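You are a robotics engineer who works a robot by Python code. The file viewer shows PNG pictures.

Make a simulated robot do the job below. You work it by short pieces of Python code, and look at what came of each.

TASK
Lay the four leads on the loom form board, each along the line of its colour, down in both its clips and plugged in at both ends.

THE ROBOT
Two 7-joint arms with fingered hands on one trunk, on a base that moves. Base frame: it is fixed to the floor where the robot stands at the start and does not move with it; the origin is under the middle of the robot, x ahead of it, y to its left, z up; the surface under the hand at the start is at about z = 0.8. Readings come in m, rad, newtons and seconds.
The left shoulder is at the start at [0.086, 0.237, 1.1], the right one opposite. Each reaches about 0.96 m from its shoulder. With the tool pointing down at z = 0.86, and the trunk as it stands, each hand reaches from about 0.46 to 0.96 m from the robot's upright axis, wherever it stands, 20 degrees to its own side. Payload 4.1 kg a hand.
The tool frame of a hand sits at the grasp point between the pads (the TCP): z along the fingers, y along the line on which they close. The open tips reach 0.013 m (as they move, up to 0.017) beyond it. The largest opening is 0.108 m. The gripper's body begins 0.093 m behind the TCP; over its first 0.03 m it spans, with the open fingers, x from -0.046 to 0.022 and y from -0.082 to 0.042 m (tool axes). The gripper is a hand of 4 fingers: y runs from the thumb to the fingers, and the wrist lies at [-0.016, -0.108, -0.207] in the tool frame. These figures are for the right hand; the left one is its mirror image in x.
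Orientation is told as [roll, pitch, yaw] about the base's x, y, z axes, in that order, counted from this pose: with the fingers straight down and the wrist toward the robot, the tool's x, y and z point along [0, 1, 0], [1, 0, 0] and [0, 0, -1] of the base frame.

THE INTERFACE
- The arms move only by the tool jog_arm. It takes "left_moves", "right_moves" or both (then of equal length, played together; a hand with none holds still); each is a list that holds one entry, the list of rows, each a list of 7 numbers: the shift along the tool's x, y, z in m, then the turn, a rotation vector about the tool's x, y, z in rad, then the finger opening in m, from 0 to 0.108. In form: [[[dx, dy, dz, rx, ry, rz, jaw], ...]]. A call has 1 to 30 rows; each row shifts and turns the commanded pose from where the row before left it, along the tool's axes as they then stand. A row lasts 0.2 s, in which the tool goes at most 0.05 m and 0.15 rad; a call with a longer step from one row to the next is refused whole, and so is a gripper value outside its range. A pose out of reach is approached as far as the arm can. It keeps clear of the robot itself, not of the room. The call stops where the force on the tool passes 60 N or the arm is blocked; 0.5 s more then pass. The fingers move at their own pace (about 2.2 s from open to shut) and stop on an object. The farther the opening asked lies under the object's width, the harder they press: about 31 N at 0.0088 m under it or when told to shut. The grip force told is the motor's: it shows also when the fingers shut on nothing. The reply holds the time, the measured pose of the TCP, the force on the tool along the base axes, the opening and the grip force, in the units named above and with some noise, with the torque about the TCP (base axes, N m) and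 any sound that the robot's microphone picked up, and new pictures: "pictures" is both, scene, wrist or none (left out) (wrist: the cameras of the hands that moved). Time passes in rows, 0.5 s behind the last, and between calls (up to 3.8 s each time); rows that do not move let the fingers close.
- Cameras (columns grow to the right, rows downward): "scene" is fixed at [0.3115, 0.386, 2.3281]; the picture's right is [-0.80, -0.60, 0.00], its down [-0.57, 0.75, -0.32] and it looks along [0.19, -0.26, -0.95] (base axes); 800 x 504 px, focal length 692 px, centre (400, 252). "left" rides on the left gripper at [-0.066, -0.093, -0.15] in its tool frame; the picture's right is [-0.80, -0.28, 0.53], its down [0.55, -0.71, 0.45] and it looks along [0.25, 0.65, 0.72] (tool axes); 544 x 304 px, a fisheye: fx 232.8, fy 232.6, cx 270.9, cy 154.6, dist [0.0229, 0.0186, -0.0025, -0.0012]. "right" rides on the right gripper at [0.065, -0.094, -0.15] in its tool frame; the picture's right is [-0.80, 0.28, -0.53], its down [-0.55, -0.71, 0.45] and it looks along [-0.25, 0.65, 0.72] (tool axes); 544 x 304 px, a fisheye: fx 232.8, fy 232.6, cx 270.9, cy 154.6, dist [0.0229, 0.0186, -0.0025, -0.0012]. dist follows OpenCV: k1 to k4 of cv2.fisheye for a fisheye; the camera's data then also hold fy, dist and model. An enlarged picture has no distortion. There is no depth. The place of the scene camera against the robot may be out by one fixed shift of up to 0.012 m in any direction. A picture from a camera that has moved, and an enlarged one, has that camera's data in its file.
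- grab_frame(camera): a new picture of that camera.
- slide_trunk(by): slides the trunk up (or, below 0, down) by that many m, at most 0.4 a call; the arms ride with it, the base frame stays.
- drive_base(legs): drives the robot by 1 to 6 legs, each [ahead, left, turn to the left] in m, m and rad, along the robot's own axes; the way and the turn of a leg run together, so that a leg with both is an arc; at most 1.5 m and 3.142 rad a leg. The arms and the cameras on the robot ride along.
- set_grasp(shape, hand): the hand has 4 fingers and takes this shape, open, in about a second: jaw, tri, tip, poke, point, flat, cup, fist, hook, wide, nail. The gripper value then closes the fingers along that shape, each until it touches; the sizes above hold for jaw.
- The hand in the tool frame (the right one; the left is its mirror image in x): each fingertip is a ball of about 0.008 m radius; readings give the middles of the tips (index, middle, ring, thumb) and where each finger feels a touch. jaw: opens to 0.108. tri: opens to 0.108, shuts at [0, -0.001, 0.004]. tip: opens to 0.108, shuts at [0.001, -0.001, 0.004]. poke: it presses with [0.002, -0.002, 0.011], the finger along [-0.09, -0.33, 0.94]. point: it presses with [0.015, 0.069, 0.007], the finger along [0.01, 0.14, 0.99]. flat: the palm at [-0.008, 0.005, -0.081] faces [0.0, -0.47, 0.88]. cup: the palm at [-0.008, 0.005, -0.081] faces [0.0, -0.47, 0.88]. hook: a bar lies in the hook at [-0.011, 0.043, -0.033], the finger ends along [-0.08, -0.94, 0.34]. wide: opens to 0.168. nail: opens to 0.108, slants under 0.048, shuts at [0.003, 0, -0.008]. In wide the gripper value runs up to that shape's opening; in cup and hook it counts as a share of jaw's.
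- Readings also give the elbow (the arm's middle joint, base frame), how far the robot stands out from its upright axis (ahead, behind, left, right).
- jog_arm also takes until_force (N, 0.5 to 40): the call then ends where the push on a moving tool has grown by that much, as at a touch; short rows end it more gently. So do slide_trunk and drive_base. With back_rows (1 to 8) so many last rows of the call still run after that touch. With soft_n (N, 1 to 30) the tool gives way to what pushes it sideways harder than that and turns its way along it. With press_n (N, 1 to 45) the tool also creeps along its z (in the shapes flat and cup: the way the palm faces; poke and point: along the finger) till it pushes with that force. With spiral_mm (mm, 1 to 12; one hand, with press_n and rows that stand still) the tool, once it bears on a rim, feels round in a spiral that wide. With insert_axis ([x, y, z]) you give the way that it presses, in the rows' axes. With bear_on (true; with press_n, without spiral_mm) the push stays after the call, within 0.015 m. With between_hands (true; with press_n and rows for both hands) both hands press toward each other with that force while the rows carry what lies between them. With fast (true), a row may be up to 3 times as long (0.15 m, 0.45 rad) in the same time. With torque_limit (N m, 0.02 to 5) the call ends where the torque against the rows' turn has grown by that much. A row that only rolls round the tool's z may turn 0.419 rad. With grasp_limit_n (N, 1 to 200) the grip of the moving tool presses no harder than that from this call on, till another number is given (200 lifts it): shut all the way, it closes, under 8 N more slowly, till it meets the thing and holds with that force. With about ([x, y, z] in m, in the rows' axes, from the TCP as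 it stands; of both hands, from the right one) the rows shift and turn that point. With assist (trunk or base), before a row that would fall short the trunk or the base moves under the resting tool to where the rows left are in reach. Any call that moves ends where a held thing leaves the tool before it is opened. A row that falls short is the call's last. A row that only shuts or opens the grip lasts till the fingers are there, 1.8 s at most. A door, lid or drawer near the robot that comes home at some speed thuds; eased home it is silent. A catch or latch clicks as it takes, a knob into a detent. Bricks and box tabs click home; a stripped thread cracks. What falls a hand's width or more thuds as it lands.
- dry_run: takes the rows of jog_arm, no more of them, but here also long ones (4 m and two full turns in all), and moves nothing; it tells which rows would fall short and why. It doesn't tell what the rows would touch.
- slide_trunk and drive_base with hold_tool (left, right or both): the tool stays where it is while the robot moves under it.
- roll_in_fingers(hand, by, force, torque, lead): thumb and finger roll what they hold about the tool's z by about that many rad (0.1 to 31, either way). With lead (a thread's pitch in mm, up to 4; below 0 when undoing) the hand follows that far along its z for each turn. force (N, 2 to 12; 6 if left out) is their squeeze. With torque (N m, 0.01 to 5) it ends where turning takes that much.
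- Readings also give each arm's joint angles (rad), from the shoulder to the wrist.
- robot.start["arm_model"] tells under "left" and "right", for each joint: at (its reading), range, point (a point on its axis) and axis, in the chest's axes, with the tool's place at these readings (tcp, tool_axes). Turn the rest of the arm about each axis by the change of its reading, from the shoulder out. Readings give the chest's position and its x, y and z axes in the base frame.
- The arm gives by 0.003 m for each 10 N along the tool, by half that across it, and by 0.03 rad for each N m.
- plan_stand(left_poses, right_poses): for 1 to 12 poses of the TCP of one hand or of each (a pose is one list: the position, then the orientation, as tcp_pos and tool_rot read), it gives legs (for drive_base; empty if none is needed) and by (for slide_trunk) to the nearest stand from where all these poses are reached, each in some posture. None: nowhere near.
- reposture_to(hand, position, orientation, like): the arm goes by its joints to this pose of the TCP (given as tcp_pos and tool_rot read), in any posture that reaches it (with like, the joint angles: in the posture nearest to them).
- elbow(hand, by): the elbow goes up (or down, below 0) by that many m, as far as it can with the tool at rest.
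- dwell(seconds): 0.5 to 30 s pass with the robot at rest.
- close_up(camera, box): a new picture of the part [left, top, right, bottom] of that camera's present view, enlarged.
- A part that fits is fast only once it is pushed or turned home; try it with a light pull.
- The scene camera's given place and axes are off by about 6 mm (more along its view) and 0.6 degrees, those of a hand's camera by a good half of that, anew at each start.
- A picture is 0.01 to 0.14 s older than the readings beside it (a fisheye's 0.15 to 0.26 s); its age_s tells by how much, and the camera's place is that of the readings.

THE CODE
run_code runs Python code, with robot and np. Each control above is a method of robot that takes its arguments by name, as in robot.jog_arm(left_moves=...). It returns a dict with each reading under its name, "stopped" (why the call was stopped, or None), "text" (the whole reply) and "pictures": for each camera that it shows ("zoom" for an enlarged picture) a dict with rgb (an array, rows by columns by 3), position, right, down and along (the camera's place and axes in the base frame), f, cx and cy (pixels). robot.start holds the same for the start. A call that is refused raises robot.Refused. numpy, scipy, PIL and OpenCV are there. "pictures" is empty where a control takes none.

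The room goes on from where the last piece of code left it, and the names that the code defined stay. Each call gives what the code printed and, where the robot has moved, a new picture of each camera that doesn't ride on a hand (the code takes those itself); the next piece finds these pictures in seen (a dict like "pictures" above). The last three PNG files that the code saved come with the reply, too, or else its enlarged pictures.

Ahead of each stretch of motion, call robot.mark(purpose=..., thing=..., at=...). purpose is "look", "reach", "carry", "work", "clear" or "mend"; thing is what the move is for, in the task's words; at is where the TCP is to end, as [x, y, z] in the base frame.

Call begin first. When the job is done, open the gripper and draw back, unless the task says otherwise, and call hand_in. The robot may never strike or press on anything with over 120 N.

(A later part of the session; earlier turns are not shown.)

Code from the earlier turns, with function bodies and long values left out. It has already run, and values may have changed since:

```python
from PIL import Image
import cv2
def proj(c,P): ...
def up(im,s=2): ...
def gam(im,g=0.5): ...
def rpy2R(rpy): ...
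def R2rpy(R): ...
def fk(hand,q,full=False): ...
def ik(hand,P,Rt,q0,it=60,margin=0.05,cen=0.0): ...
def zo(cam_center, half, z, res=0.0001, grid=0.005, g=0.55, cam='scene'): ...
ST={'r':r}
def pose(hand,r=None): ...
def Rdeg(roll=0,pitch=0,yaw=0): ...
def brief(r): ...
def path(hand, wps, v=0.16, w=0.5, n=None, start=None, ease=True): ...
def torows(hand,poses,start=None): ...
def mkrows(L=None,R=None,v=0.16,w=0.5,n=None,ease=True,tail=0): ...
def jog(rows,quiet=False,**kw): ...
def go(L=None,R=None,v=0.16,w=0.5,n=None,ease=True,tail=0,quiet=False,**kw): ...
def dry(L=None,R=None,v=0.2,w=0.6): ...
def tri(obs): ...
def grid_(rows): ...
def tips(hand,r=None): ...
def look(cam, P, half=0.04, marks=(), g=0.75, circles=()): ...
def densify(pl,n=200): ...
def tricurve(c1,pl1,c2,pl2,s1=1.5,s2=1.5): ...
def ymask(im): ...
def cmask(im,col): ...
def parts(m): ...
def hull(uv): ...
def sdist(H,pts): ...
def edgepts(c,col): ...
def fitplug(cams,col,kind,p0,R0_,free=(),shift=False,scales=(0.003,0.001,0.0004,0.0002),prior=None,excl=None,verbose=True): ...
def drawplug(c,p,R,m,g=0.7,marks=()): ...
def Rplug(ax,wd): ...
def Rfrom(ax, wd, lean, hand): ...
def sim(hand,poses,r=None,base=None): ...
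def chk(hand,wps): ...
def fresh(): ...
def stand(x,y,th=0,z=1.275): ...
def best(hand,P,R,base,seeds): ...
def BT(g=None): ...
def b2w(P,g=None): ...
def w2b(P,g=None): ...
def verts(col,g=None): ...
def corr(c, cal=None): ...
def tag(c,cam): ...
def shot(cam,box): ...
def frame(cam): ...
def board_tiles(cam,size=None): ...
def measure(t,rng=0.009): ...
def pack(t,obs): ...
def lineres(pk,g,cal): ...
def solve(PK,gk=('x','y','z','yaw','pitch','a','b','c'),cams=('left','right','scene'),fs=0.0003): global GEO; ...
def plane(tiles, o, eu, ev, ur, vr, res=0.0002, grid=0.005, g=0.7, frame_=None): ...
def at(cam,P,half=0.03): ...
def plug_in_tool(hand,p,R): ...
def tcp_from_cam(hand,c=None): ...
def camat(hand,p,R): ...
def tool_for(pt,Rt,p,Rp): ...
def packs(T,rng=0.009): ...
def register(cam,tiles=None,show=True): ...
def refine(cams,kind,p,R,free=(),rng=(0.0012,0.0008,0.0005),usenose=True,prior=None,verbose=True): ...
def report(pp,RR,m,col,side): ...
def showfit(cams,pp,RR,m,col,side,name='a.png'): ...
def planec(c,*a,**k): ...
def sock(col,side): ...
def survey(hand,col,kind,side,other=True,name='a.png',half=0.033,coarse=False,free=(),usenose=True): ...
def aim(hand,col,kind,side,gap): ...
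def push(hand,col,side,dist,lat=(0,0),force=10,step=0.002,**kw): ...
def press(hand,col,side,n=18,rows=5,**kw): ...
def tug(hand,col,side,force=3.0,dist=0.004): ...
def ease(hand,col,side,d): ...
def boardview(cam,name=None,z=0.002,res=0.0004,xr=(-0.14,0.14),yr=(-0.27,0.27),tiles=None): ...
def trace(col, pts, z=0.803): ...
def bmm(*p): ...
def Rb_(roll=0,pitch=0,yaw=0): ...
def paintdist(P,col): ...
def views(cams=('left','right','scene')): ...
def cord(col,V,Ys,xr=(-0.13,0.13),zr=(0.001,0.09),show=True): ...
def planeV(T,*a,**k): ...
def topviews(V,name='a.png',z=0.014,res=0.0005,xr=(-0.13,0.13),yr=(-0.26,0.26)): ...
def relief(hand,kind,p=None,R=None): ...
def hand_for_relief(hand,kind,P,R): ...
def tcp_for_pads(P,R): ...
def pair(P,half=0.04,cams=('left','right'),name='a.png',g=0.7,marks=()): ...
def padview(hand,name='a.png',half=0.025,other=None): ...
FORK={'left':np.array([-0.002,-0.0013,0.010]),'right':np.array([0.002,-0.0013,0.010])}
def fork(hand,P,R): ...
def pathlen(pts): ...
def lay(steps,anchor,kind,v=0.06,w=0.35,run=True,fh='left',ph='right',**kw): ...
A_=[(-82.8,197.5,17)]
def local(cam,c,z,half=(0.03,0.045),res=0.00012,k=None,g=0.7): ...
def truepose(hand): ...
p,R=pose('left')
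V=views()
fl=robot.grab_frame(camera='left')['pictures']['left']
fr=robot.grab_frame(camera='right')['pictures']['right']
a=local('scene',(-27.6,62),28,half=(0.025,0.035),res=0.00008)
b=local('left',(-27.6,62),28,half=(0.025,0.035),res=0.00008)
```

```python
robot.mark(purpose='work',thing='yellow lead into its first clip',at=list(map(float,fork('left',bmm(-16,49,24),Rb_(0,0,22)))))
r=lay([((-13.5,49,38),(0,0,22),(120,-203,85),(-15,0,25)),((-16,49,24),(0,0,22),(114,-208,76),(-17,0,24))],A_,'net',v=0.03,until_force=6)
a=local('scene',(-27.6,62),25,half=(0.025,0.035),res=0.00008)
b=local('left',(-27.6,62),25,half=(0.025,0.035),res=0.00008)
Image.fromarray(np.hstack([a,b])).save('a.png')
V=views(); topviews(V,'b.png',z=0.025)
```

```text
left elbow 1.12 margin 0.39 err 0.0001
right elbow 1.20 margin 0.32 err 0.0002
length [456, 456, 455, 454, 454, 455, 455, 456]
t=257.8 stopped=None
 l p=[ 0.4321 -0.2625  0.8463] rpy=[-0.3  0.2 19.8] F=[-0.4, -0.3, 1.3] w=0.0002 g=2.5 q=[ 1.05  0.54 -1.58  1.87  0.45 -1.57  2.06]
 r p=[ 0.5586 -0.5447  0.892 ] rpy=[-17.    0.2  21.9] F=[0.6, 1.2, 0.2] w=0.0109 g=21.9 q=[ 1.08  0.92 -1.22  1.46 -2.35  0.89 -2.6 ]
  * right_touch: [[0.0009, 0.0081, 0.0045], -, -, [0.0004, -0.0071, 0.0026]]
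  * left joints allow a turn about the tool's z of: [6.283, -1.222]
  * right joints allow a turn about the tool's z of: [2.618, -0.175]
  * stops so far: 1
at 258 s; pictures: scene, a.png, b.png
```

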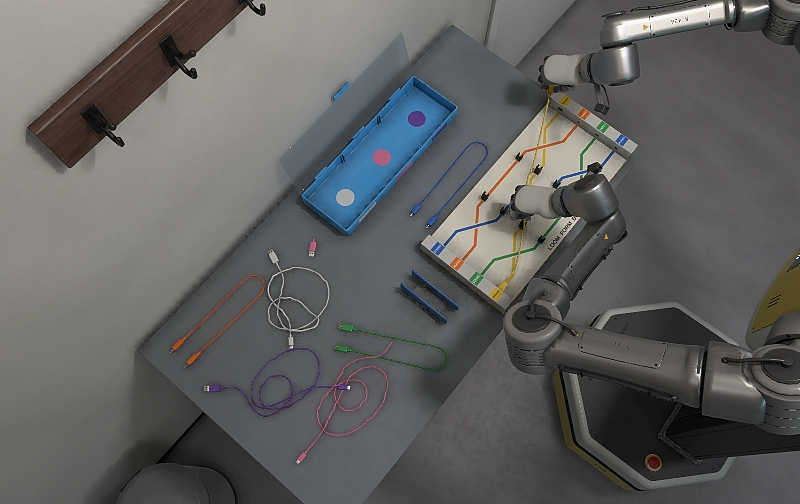

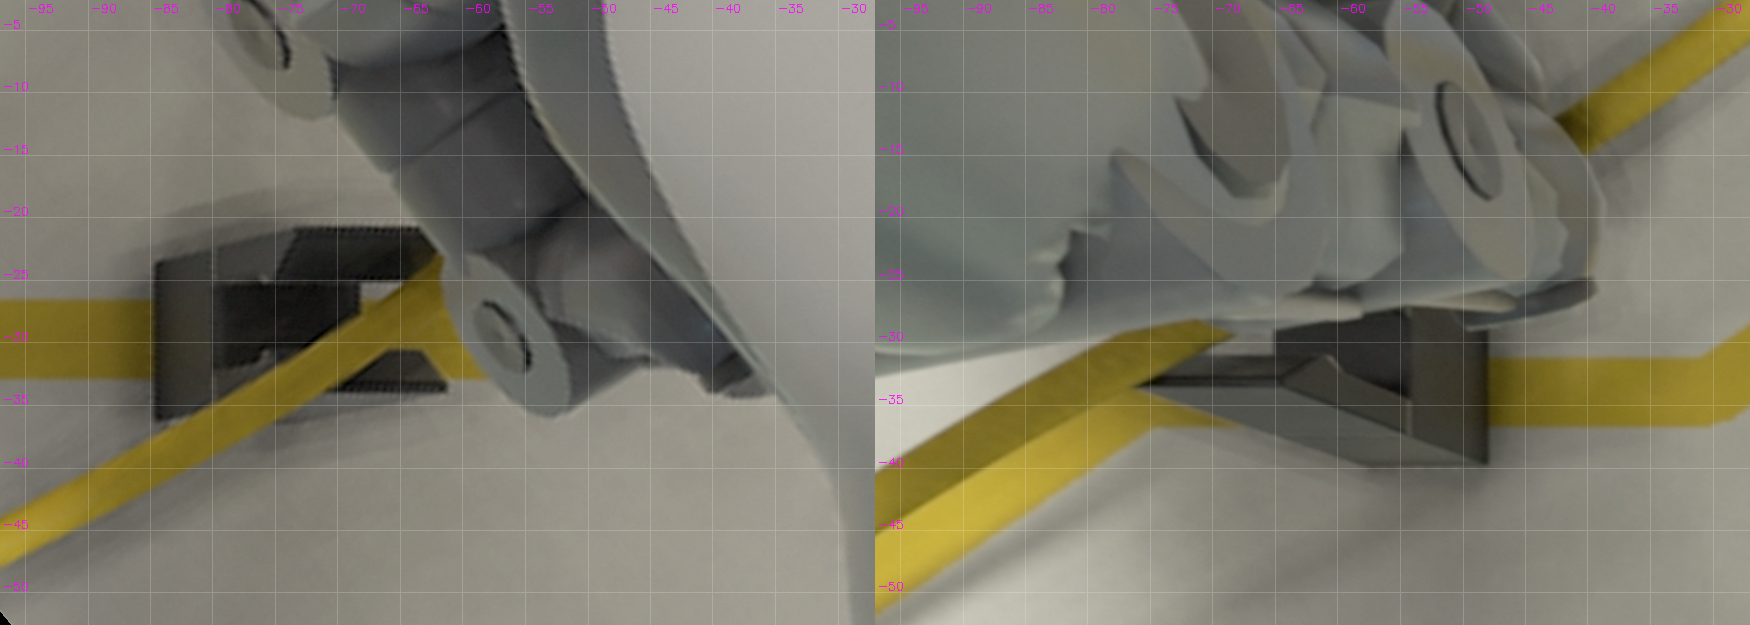

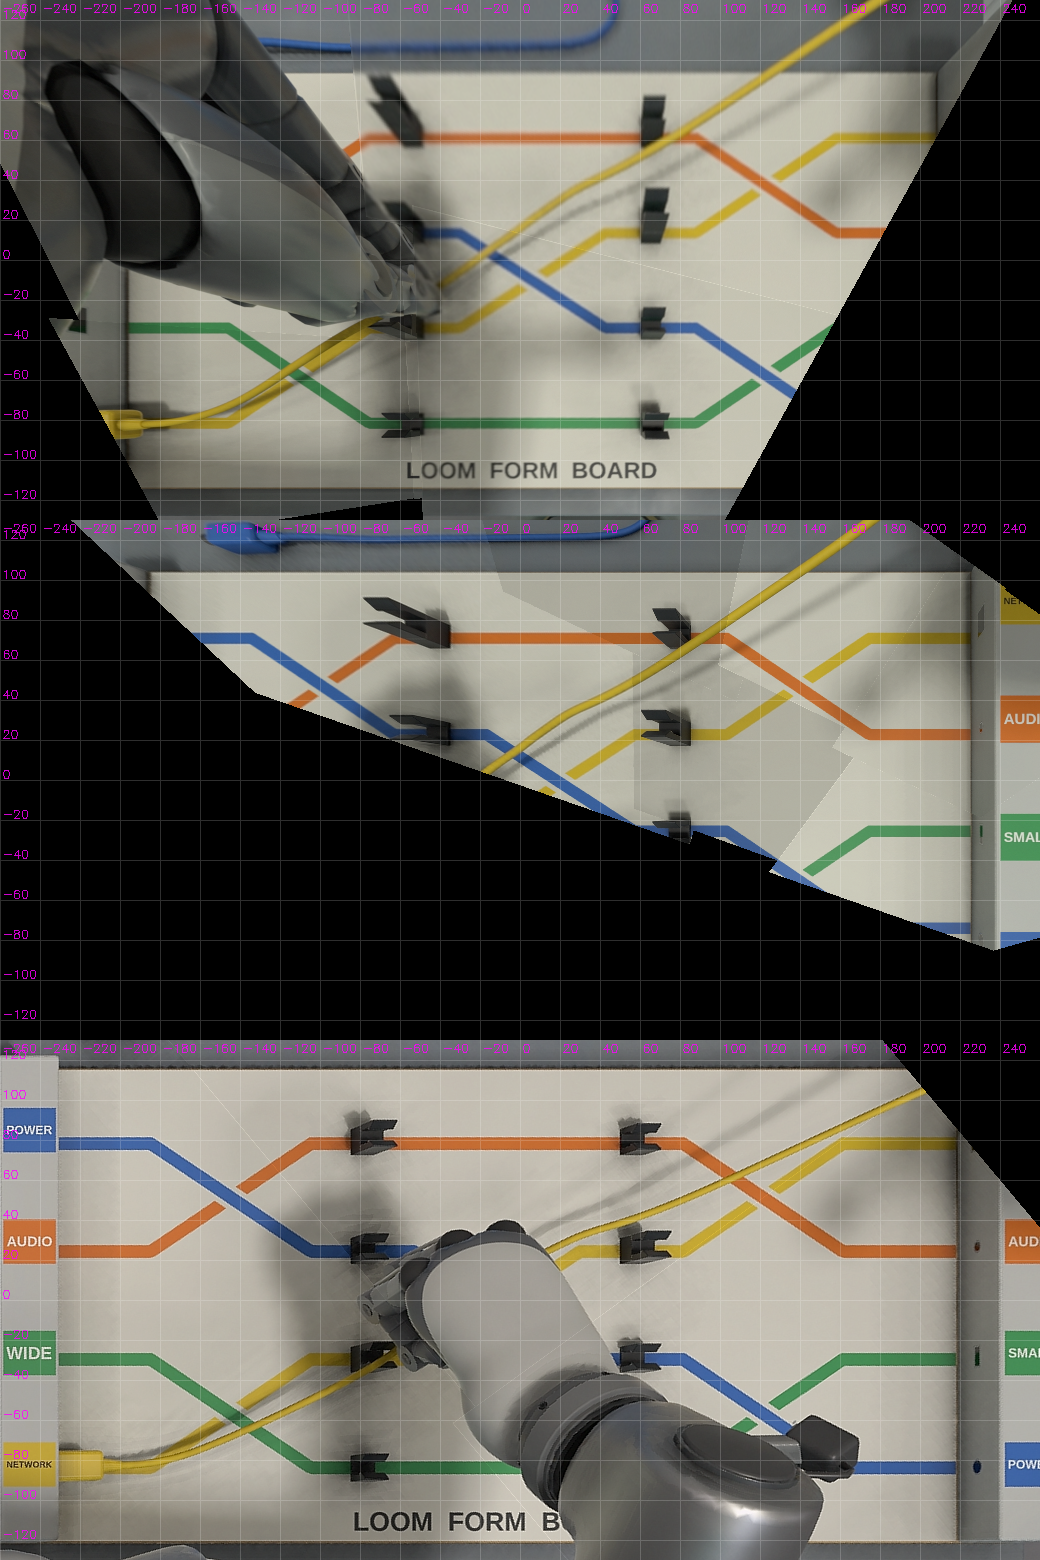

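```python
def Bfor(anchor,F,X,Z,Ltot):
    pts=[np.array(a,float) for a in anchor]+[np.array(F,float)]
    l=sum(np.linalg.norm(pts[i+1]-pts[i]) for i in range(len(pts)-1)); rem=Ltot-l
    return (X,F[1]-np.sqrt(rem**2-(X-F[0])**2-(Z-F[2])**2),Z)
F1=(-19,49,18);F2=(-24.5,49,12.5)
B1=Bfor(A_,F1,104,68,455);B2=Bfor(A_,F2,88,58,453.5);print(B1,B2)
robot.mark(purpose='work',thing='yellow lead into its first clip',at=list(map(float,fork('left',bmm(*F2),Rb_(0,0,20)))))
r=lay([(F1,(0,0,22),B1,(-19,0,23)),(F2,(0,0,20),B2,(-20,0,21))],A_,'net',v=0.025,until_force=6)
a=local('scene',(-27.6,62),22,half=(0.025,0.035),res=0.00008)
b=local('left',(-27.6,62),22,half=(0.025,0.035),res=0.00008)
Image.fromarray(np.hstack([a,b])).save('a.png')
V=views(); topviews(V,'b.png',z=0.02)
```

```text
(104, np.float64(-212.6065478398201), 68) (88, np.float64(-218.67915114018797), 58)
left elbow 1.12 margin 0.45 err 0.0000
right elbow 1.20 margin 0.38 err 0.0002
length [456, 456, 456, 455, 455, 454, 454, 454, 453]
t=260.2 stopped=None
 l p=[ 0.4249 -0.263   0.8343] rpy=[ 0.4 -0.1 17.8] F=[0.6, -1.0, 0.5] w=0.0002 g=2.3 q=[ 1.04  0.54 -1.6   1.87  0.42 -1.56  2.04]
 r p=[ 0.5325 -0.5534  0.872 ] rpy=[-20.3  -0.1  18.6] F=[-0.9, 1.4, 0.7] w=0.0112 g=21.5 q=[ 1.04  0.93 -1.24  1.57 -2.5   1.   -2.45]
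  * right_touch: [[0.0021, 0.0082, 0.004], -, -, [0.0018, -0.0066, 0.0022]]
  * left joints allow a turn about the tool's z of: [6.283, -1.222]
  * right joints allow a turn about the tool's z of: [2.967, -0.349]
  * stops so far: 1
at 260 s; pictures: scene, a.png, b.png
```

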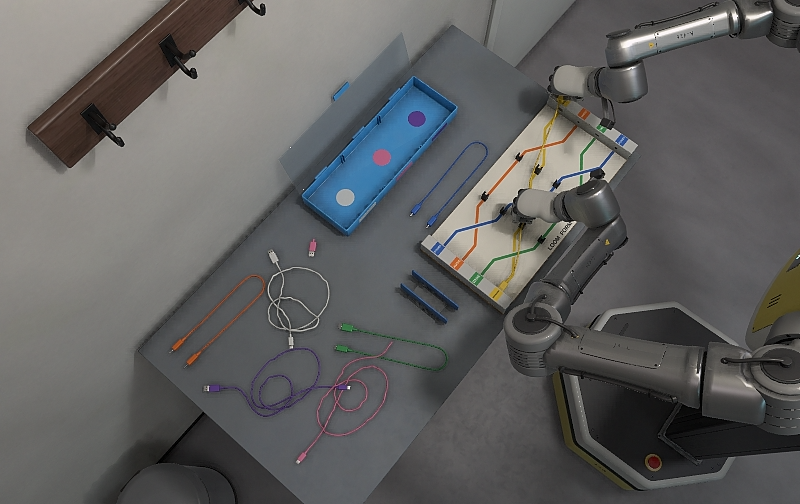

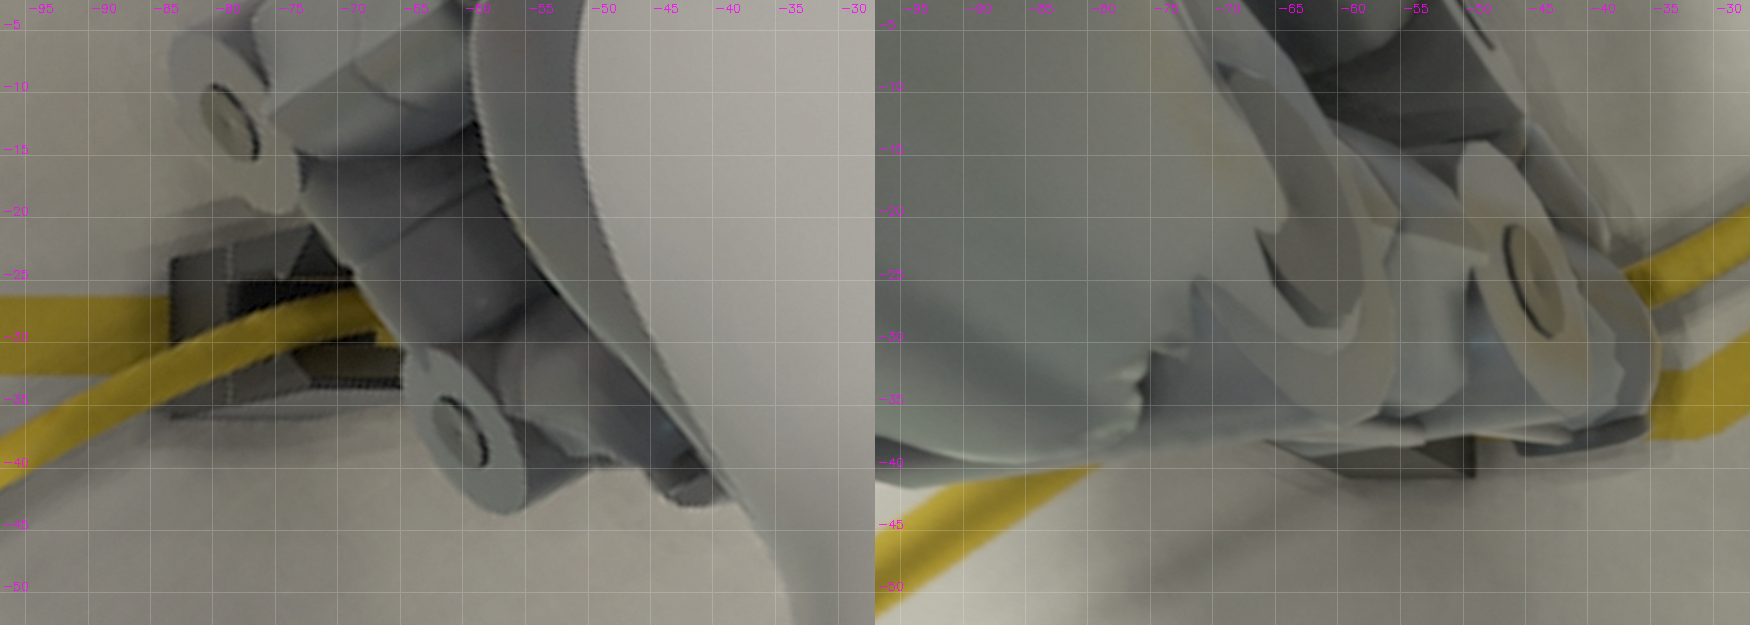

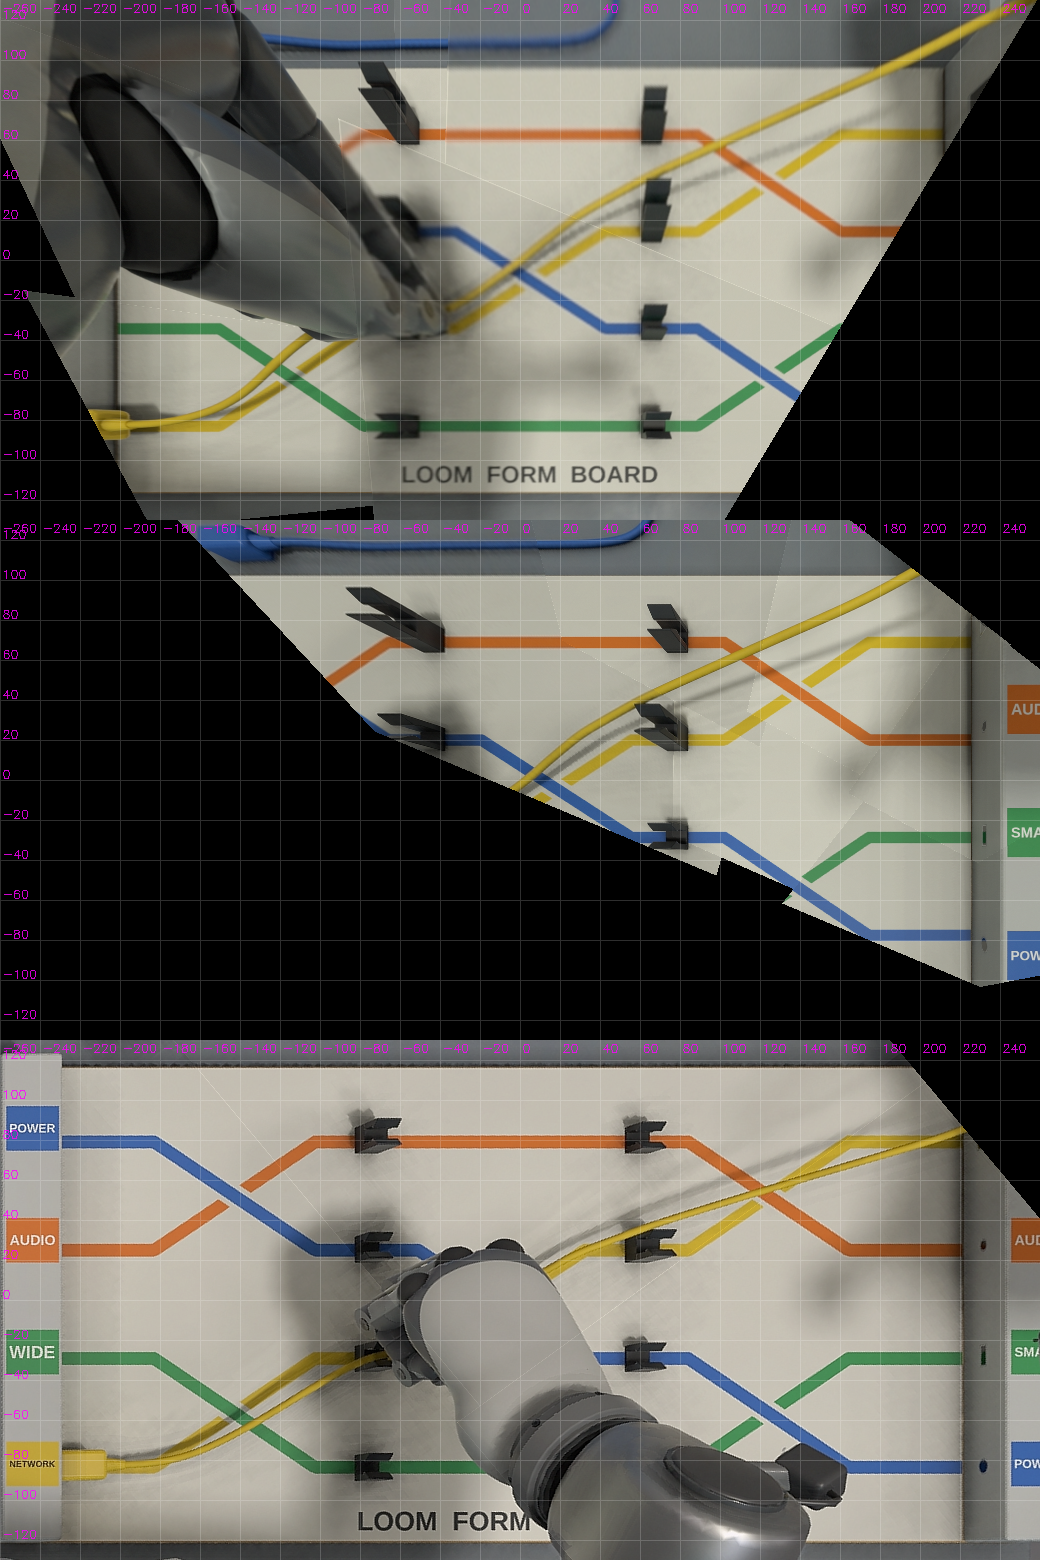

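```python
cord('yellow',V,[170,150,130,120,110,100,20,0,-20,-40,-55,-68,-80,-100,-140,-180])
z=at('scene',bmm(-27.6,70,20),0.016); s=900/z['rgb'].shape[0]
im=cv2.resize(gam(z['rgb'],0.5),None,fx=s,fy=s,interpolation=cv2.INTER_CUBIC)
for P in [(-30.35,74.4,23),(-24.85,74.4,23),(-33.9,74.4,28),(-21.3,74.4,28),(-31.1,74.4,11.5),(-24.1,74.4,11.5)]:
    u=proj(z,bmm(*P))*s; cv2.drawMarker(im,(int(u[0]),int(u[1])),(255,0,0),cv2.MARKER_CROSS,11,1)
Image.fromarray(im).save('a.png')
```

```text
Y 170 score 2.0 [(-78.1, 41.1, 58.0), (-79.6, 24.4, 6.0)]
Y 150 score 2.0 [(-71.1, 17.1, 40.0)]
Y 130 score 2.0 [(-59.9, 20.7, 37.0)]
Y 120 score 2.0 [(-53.3, 22.9, 35.0)]
Y 110 score 2.0 [(-46.9, 25.1, 39.0)]
Y 100 score 2.0 [(-40.9, 26.8, 34.0)]
Y 20 score 2.0 [(-0.2, 2.5, 27.0)]
Y 0 score 2.0 [(6.3, 11.8, 182.0)]
Y -20 score 2.4 [(16.7, 18.0, 67.0)]
Y -40 score 3.0 [(29.1, 21.0, 6.0)]
Y -55 score 3.0 [(33.3, 24.4, 53.0)]
Y -68 score 3.0 [(38.1, 26.7, 40.0)]
Y -80 score 3.0 [(42.1, 28.8, 45.0)]
Y -100 score 3.0 [(48.2, 32.5, 39.0)]
Y -140 score 3.0 [(60.2, 39.9, 36.0)]
Y -180 score 2.4 [(74.8, 45.0, 109.0)]
at 260 s; pictures: a.png
```

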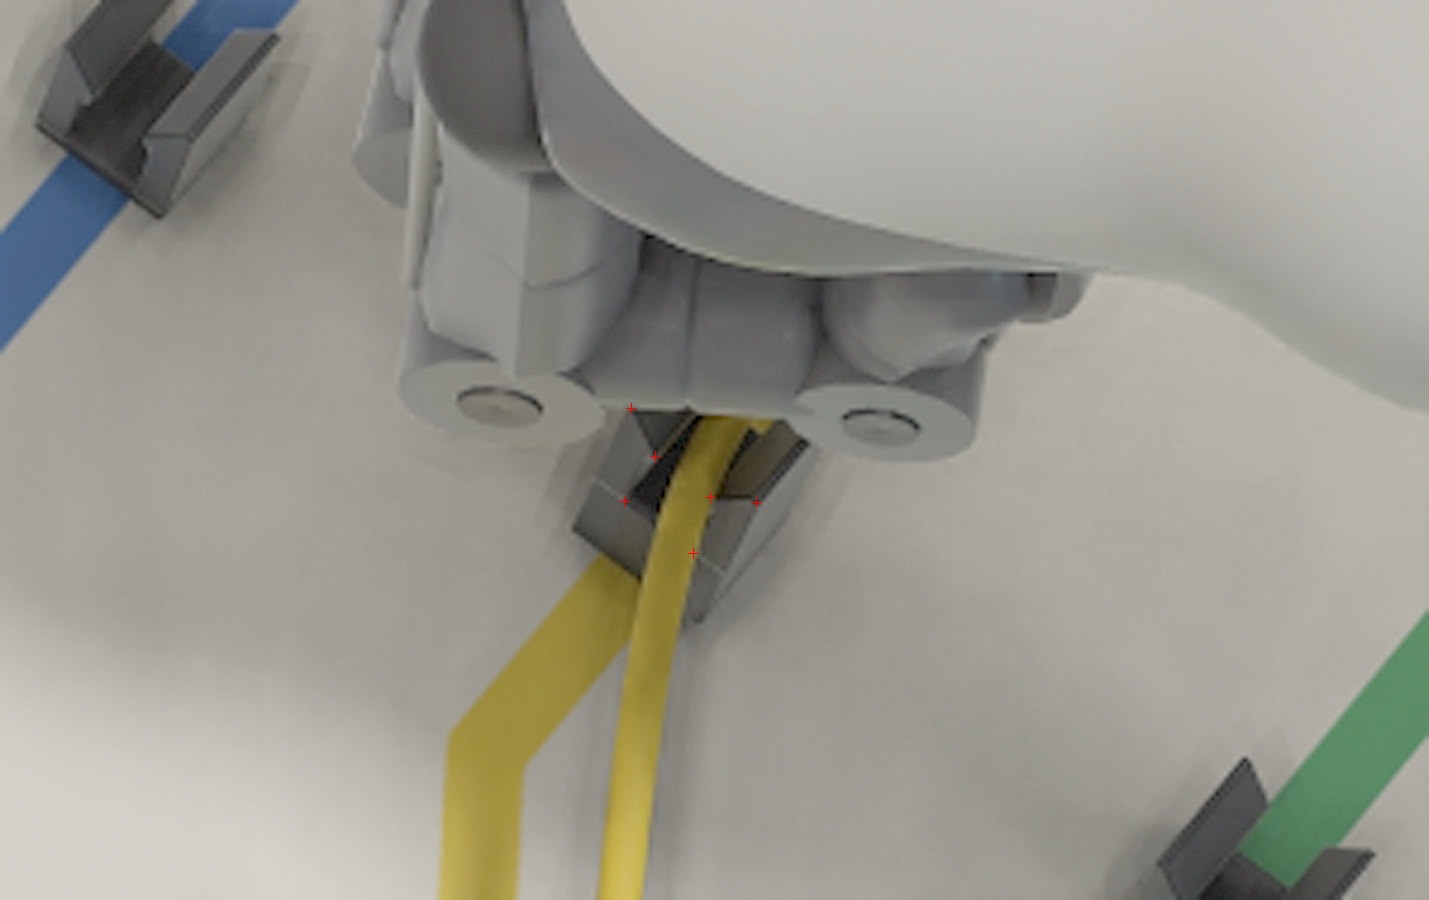

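```python
A2=[(-82.8,197.5,17),(-28.7,74.4,24)]
def curlen(anchor,kind,fh='left',ph='right'):
    p,R=pose(fh); return pathlen([bmm(*a) for a in anchor]+[p+R@FORK[fh],relief(ph,kind)])*1e3
L0_=curlen(A2,'net');print(L0_)
F3=(-29.5,48,7.5);B3=Bfor(A2,F3,74,58,L0_-0.5);print(B3)
robot.mark(purpose='work',thing='yellow lead into its first clip',at=list(map(float,fork('left',bmm(*F3),Rb_(0,0,12)))))
r=lay([(F3,(0,0,12),B3,(-21,0,18))],A2,'net',v=0.02,until_force=4)
def clipview(X,Y,fl,name='a.png',cams=('scene',),half=0.016):
    ims=[]
    for cam in cams:
        z=at(cam,bmm(X,Y,fl+9),half)
        if cam!='scene': z=corr(z,register(cam,show=False))
        s=700/z['rgb'].shape[0]; im=cv2.resize(gam(z['rgb'],0.5),None,fx=s,fy=s,interpolation=cv2.INTER_CUBIC)
        for e in(-6,6):
            for P in [(X-2.75,Y+e,fl+11.5),(X+2.75,Y+e,fl+11.5)]:
                u=proj(z,bmm(*P))*s; cv2.drawMarker(im,(int(u[0]),int(u[1])),(255,0,0),cv2.MARKER_CROSS,7,1)
        w=im.shape[1]; ims.append(im[:700,max(0,w//2-350):w//2+350])
    Image.fromarray(np.hstack(ims)).save(name)
clipview(-27.6,68.4,11.5)
V=views(); o=cord('yellow',V,[150,130,120,110,100,0,-20,-40,-55,-68,-80,-100]); topviews(V,'b.png',z=0.02)
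```

```text
456.2732477930072
(74, np.float64(-218.13713242176226), 58)
left elbow 1.12 margin 0.47 err 0.0002
right elbow 1.19 margin 0.33 err 0.0002
length [456, 456, 456, 456, 456, 456]
t=261.9 stopped=None
 l p=[ 0.4203 -0.2629  0.8294] rpy=[0.1 0.1 9.5] F=[0.2, -0.8, 0.4] w=0.0002 g=2.4 q=[ 1.05  0.58 -1.64  1.9   0.37 -1.44  1.97]
 r p=[ 0.5169 -0.5526  0.8753] rpy=[-20.6  -0.1  15.8] F=[-0.2, -0.6, 0.2] w=0.0110 g=22.0 q=[ 1.03  0.94 -1.23  1.63 -2.53  1.08 -2.38]
  * right_touch: [[0.001, 0.0079, 0.0044], -, -, [-0.0004, -0.0072, 0.0018]]
  * left joints allow a turn about the tool's z of: [6.283, -1.396]
  * right joints allow a turn about the tool's z of: [6.109, -0.349]
  * stops so far: 1
Y 150 score 2.0 [(-69.0, 15.9, 40.0)]
Y 130 score 2.0 [(-57.8, 16.9, 33.0)]
Y 120 score 2.0 [(-51.9, 17.8, 36.0)]
Y 110 score 2.0 [(-46.2, 18.7, 37.0)]
Y 100 score 2.0 [(-40.5, 19.1, 33.0)]
Y 0 score 2.0 [(7.5, 7.8, 156.0)]
Y -20 score 3.0 [(24.0, 10.3, 38.0)]
Y -40 score 3.0 [(31.2, 14.9, 41.0)]
Y -55 score 3.0 [(34.3, 18.5, 53.0)]
Y -68 score 2.4 []
Y -80 score 3.0 [(39.9, 22.9, 39.0)]
Y -100 score 3.0 [(44.4, 26.3, 40.0)]
at 267 s; pictures: scene, a.png, b.png
```

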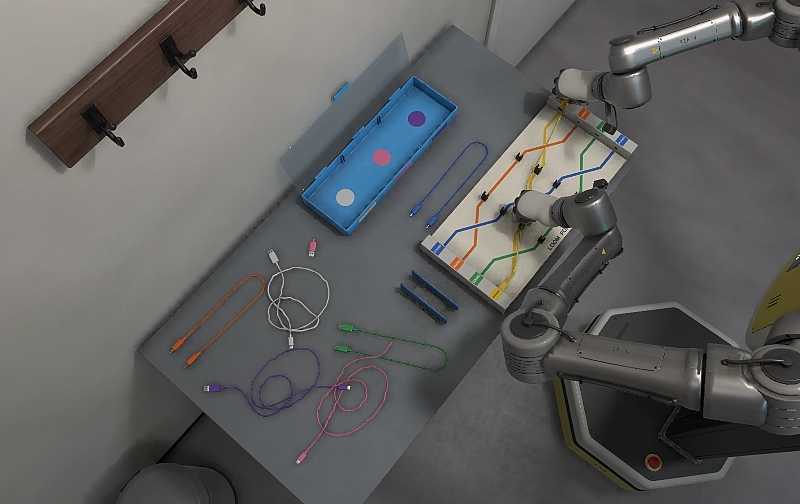

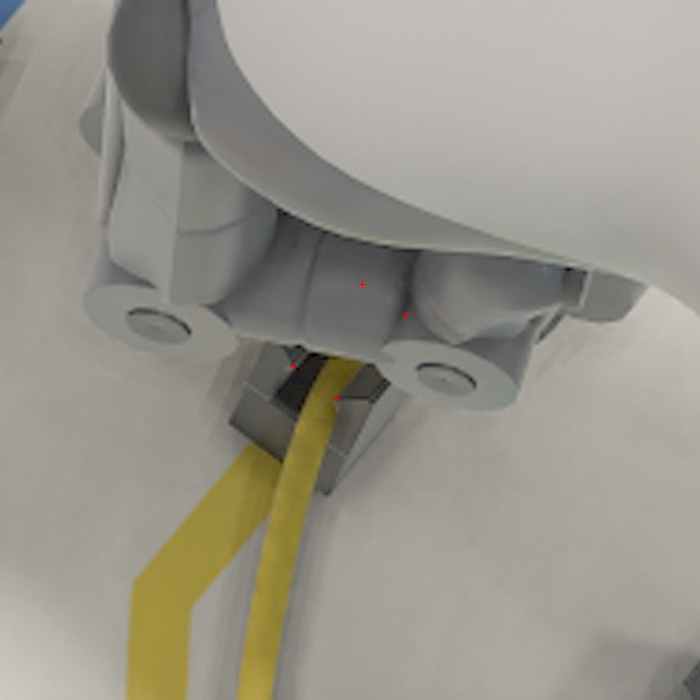

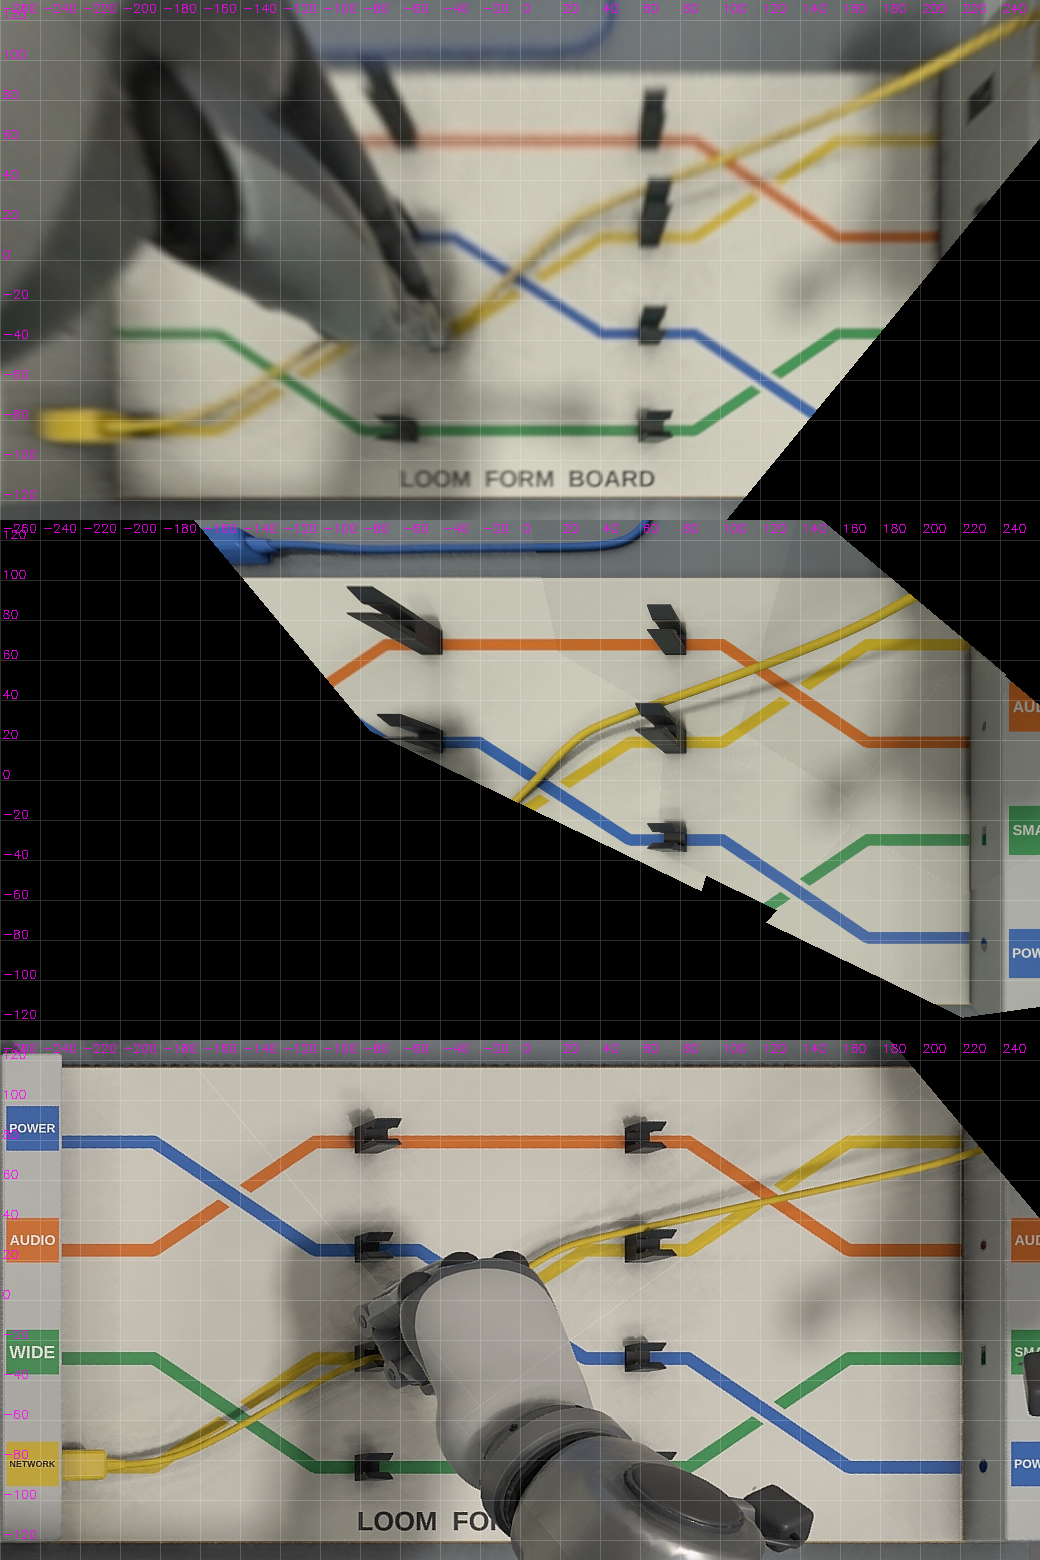

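```python
A3=[(-82.8,197.5,17),(-29,74.4,17),(-26,62.4,15)]
L0_=curlen(A3,'net');print(L0_)
Lt=L0_+1.5
Fs=[(-24,42,10),(-12,24,13),(8,-10,17)]; BX=[80,92,80]; BZ=[84,92,95]
rf=[(0,0,16),(-4,0,22),(-11,0,24)]; rb=[(-22,0,20),(-24,0,22),(-26,0,20)]
steps=[(F,a,Bfor(A3,F,x,z,Lt),b) for F,a,x,z,b in zip(Fs,rf,BX,BZ,rb)]
print(steps)
lay(steps,A3,'net',v=0.05,run=False)
robot.mark(purpose='work',thing='yellow lead along its line to the second clip',at=list(map(float,fork('left',bmm(*Fs[-1]),Rb_(*rf[-1])))))
r=lay(steps,A3,'net',v=0.05)
clipview(-27.6,68.4,11.5)
V=views(); o=cord('yellow',V,[130,100,85,50,40,30,-30,-40,-55,-68,-80,-100]); topviews(V,'b.png',z=0.02)
```

```text
453.10092547685446
[((-24, 42, 10), (0, 0, 16), (80, np.float64(-214.64031185157705), 84), (-22, 0, 20)), ((-12, 24, 13), (-4, 0, 22), (92, np.float64(-208.65582088622833), 92), (-24, 0, 22)), ((8, -10, 17), (-11, 0, 24), (80, np.float64(-211.46215697769358), 95), (-26, 0, 20))]
left elbow 1.10 margin 0.50 err 0.0002
right elbow 1.20 margin 0.32 err 0.0001
length [453, 454, 454, 455, 454, 454, 455, 455, 455, 455, 455]
left elbow 1.10 margin 0.50 err 0.0002
right elbow 1.20 margin 0.32 err 0.0001
length [453, 454, 454, 455, 454, 454, 455, 455, 455, 455, 455]
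t=270.3 stopped=None
 l p=[ 0.4541 -0.3198  0.8391] rpy=[-11.1  -0.2  21.9] F=[-0.2, -0.1, 0.3] w=0.0002 g=2.2 q=[ 1.01  0.45 -1.54  1.75  0.34 -1.46  2.15]
 r p=[ 0.5246 -0.5461  0.9126] rpy=[-26.1   0.2  17.6] F=[-0.1, 0.5, -0.7] w=0.0116 g=22.0 q=[ 1.09  0.92 -1.23  1.67 -2.55  1.18 -2.42]
  * right_touch: [[0.0012, 0.0066, 0.0033], -, -, [-0.0007, -0.0084, 0.0027]]
  * left joints allow a turn about the tool's z of: [6.283, -1.047]
  * right joints allow a turn about the tool's z of: [6.109, -0.349]
  * stops so far: 1
Y 130 score 2.0 [(-58.9, 15.8, 16.0)]
Y 100 score 2.0 []
Y 85 score 1.4 [(-34.3, 15.7, 50.0)]
Y 50 score 2.0 [(-21.6, 10.2, 62.0)]
Y 40 score 1.4 [(-22.4, 19.2, 89.0)]
Y 30 score 1.0 []
Y -30 score 2.0 [(25.8, 21.9, 337.0)]
Y -40 score 2.0 [(25.7, 27.8, 393.0)]
Y -55 score 2.0 [(25.6, 35.2, 512.0)]
Y -68 score 3.0 [(30.9, 32.9, 69.0)]
Y -80 score 3.0 [(33.1, 37.6, 44.0)]
Y -100 score 3.0 [(36.9, 49.4, 5.0)]
at 275 s; pictures: scene, a.png, b.png
```

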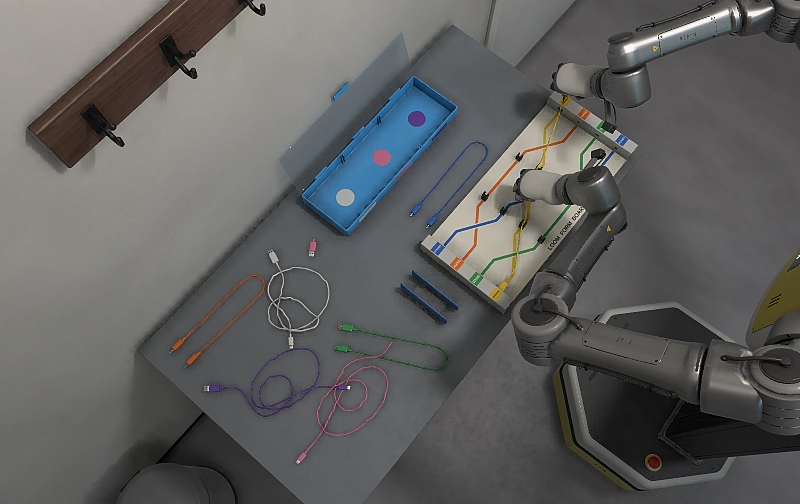

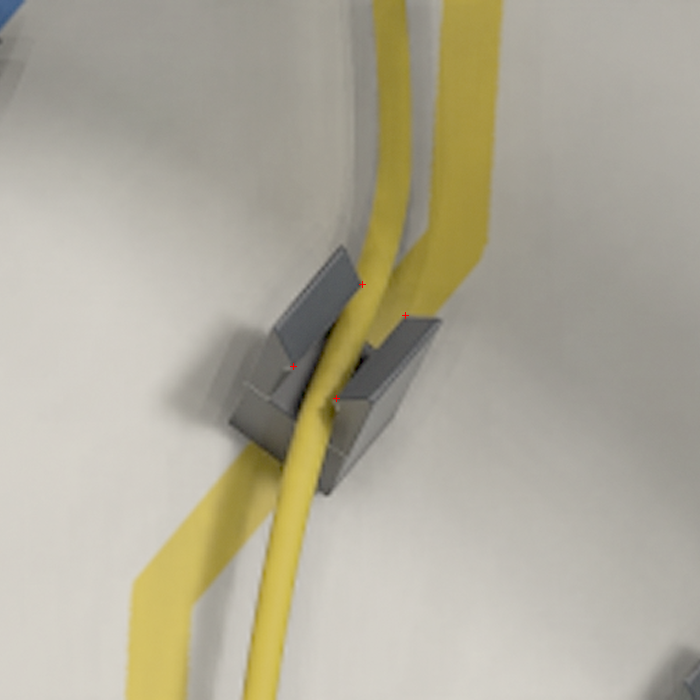

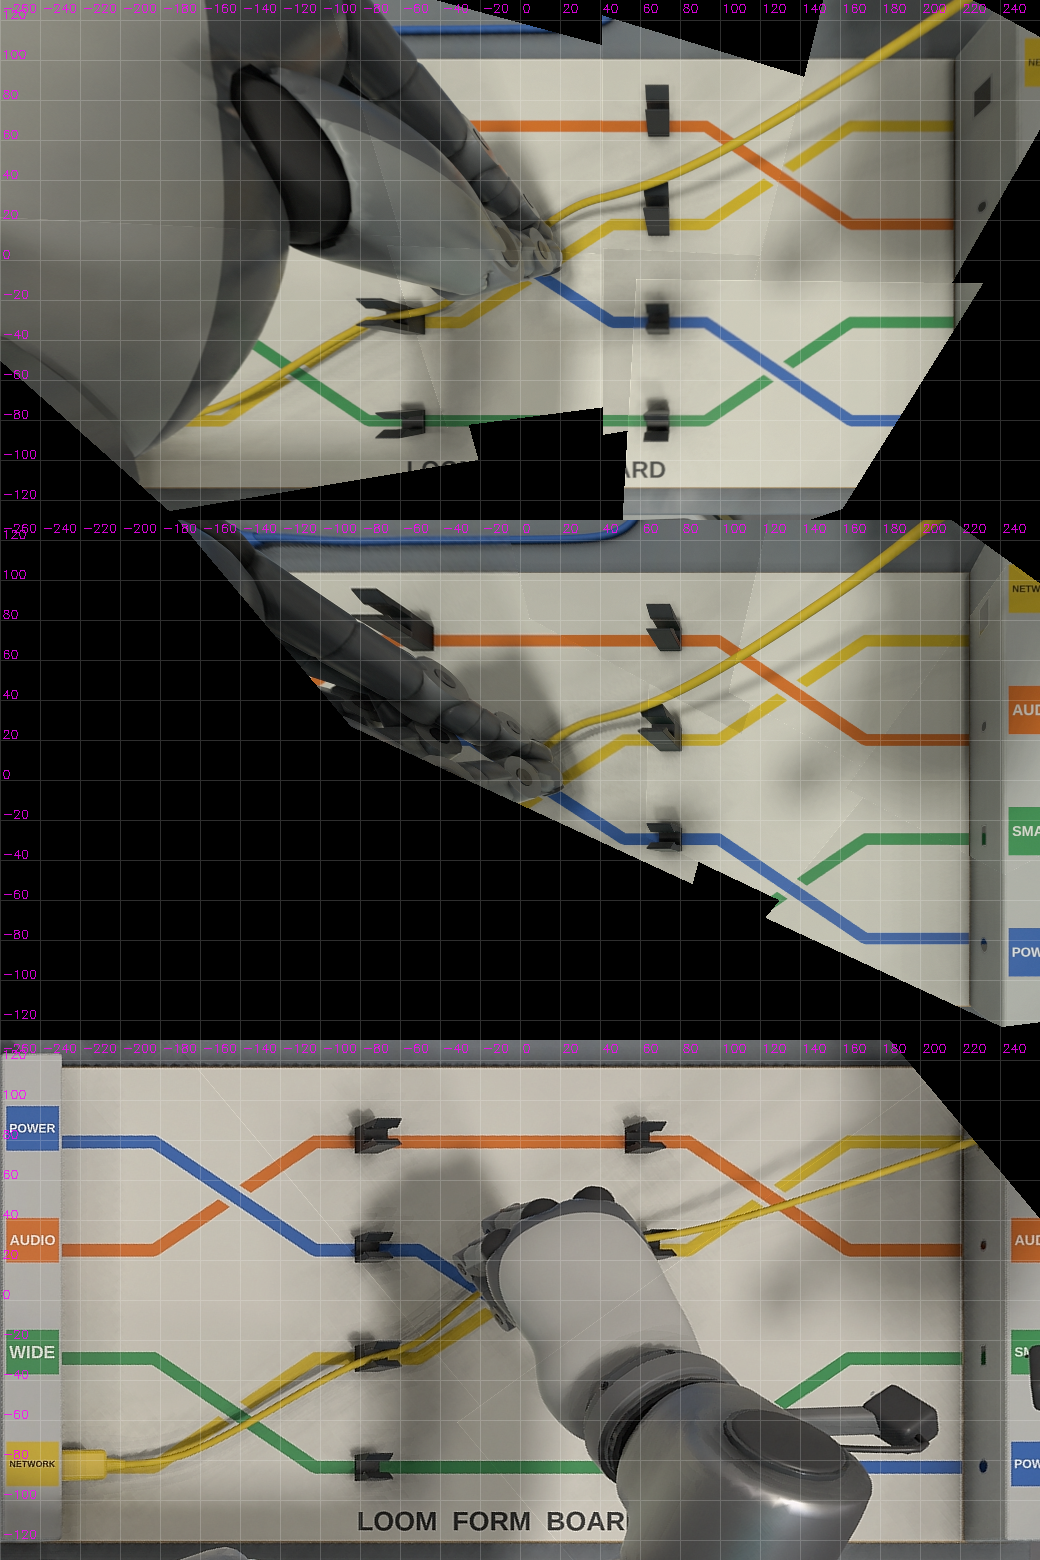

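```python
pair(bmm(15,-30,20),0.045,name='a.png',marks=[bmm(8,-10,17)])
o=cord('yellow',V,[20,10,0,-15,-20,-25,-62,-74,-90,-120,-150])
print(w2b(tips('left'))*1e3)
p,R=truepose('left'); print(w2b(p+R@FORK['left'])*1e3)
p,R=truepose('right'); print(w2b(relief('right','net',p,R))*1e3, w2b(relief('right','net'))*1e3)
```

```text
Y 20 score 1.0 []
Y 10 score 1.2 []
Y 0 score 1.0 []
Y -15 score 2.0 [(24.7, 12.1, 210.0)]
Y -20 score 2.0 [(25.3, 15.4, 265.0)]
Y -25 score 2.0 [(25.9, 18.5, 305.0)]
Y -62 score 3.0 [(30.0, 31.4, 66.0)]
Y -74 score 3.0 [(31.6, 35.8, 50.0)]
Y -90 score 2.4 [(34.2, 43.4, 79.0)]
Y -120 score 3.0 [(44.5, 53.3, 49.0)]
Y -150 score 3.0 [(55.3, 66.0, 52.0)]
[[ 11.56531786  -5.73915824  24.51893802]
 [ -4.52604554  12.1501822   77.58888736]
 [-15.23462382  26.95198278  81.51992419]
 [  1.69959932  -9.87953297  23.21322189]]
[  6.67623461 -10.391122    16.02676116]
[  79.60402008 -212.72706282   93.28076981] [  80.94118743 -211.63390801   94.69658097]
at 283 s; pictures: a.png
```

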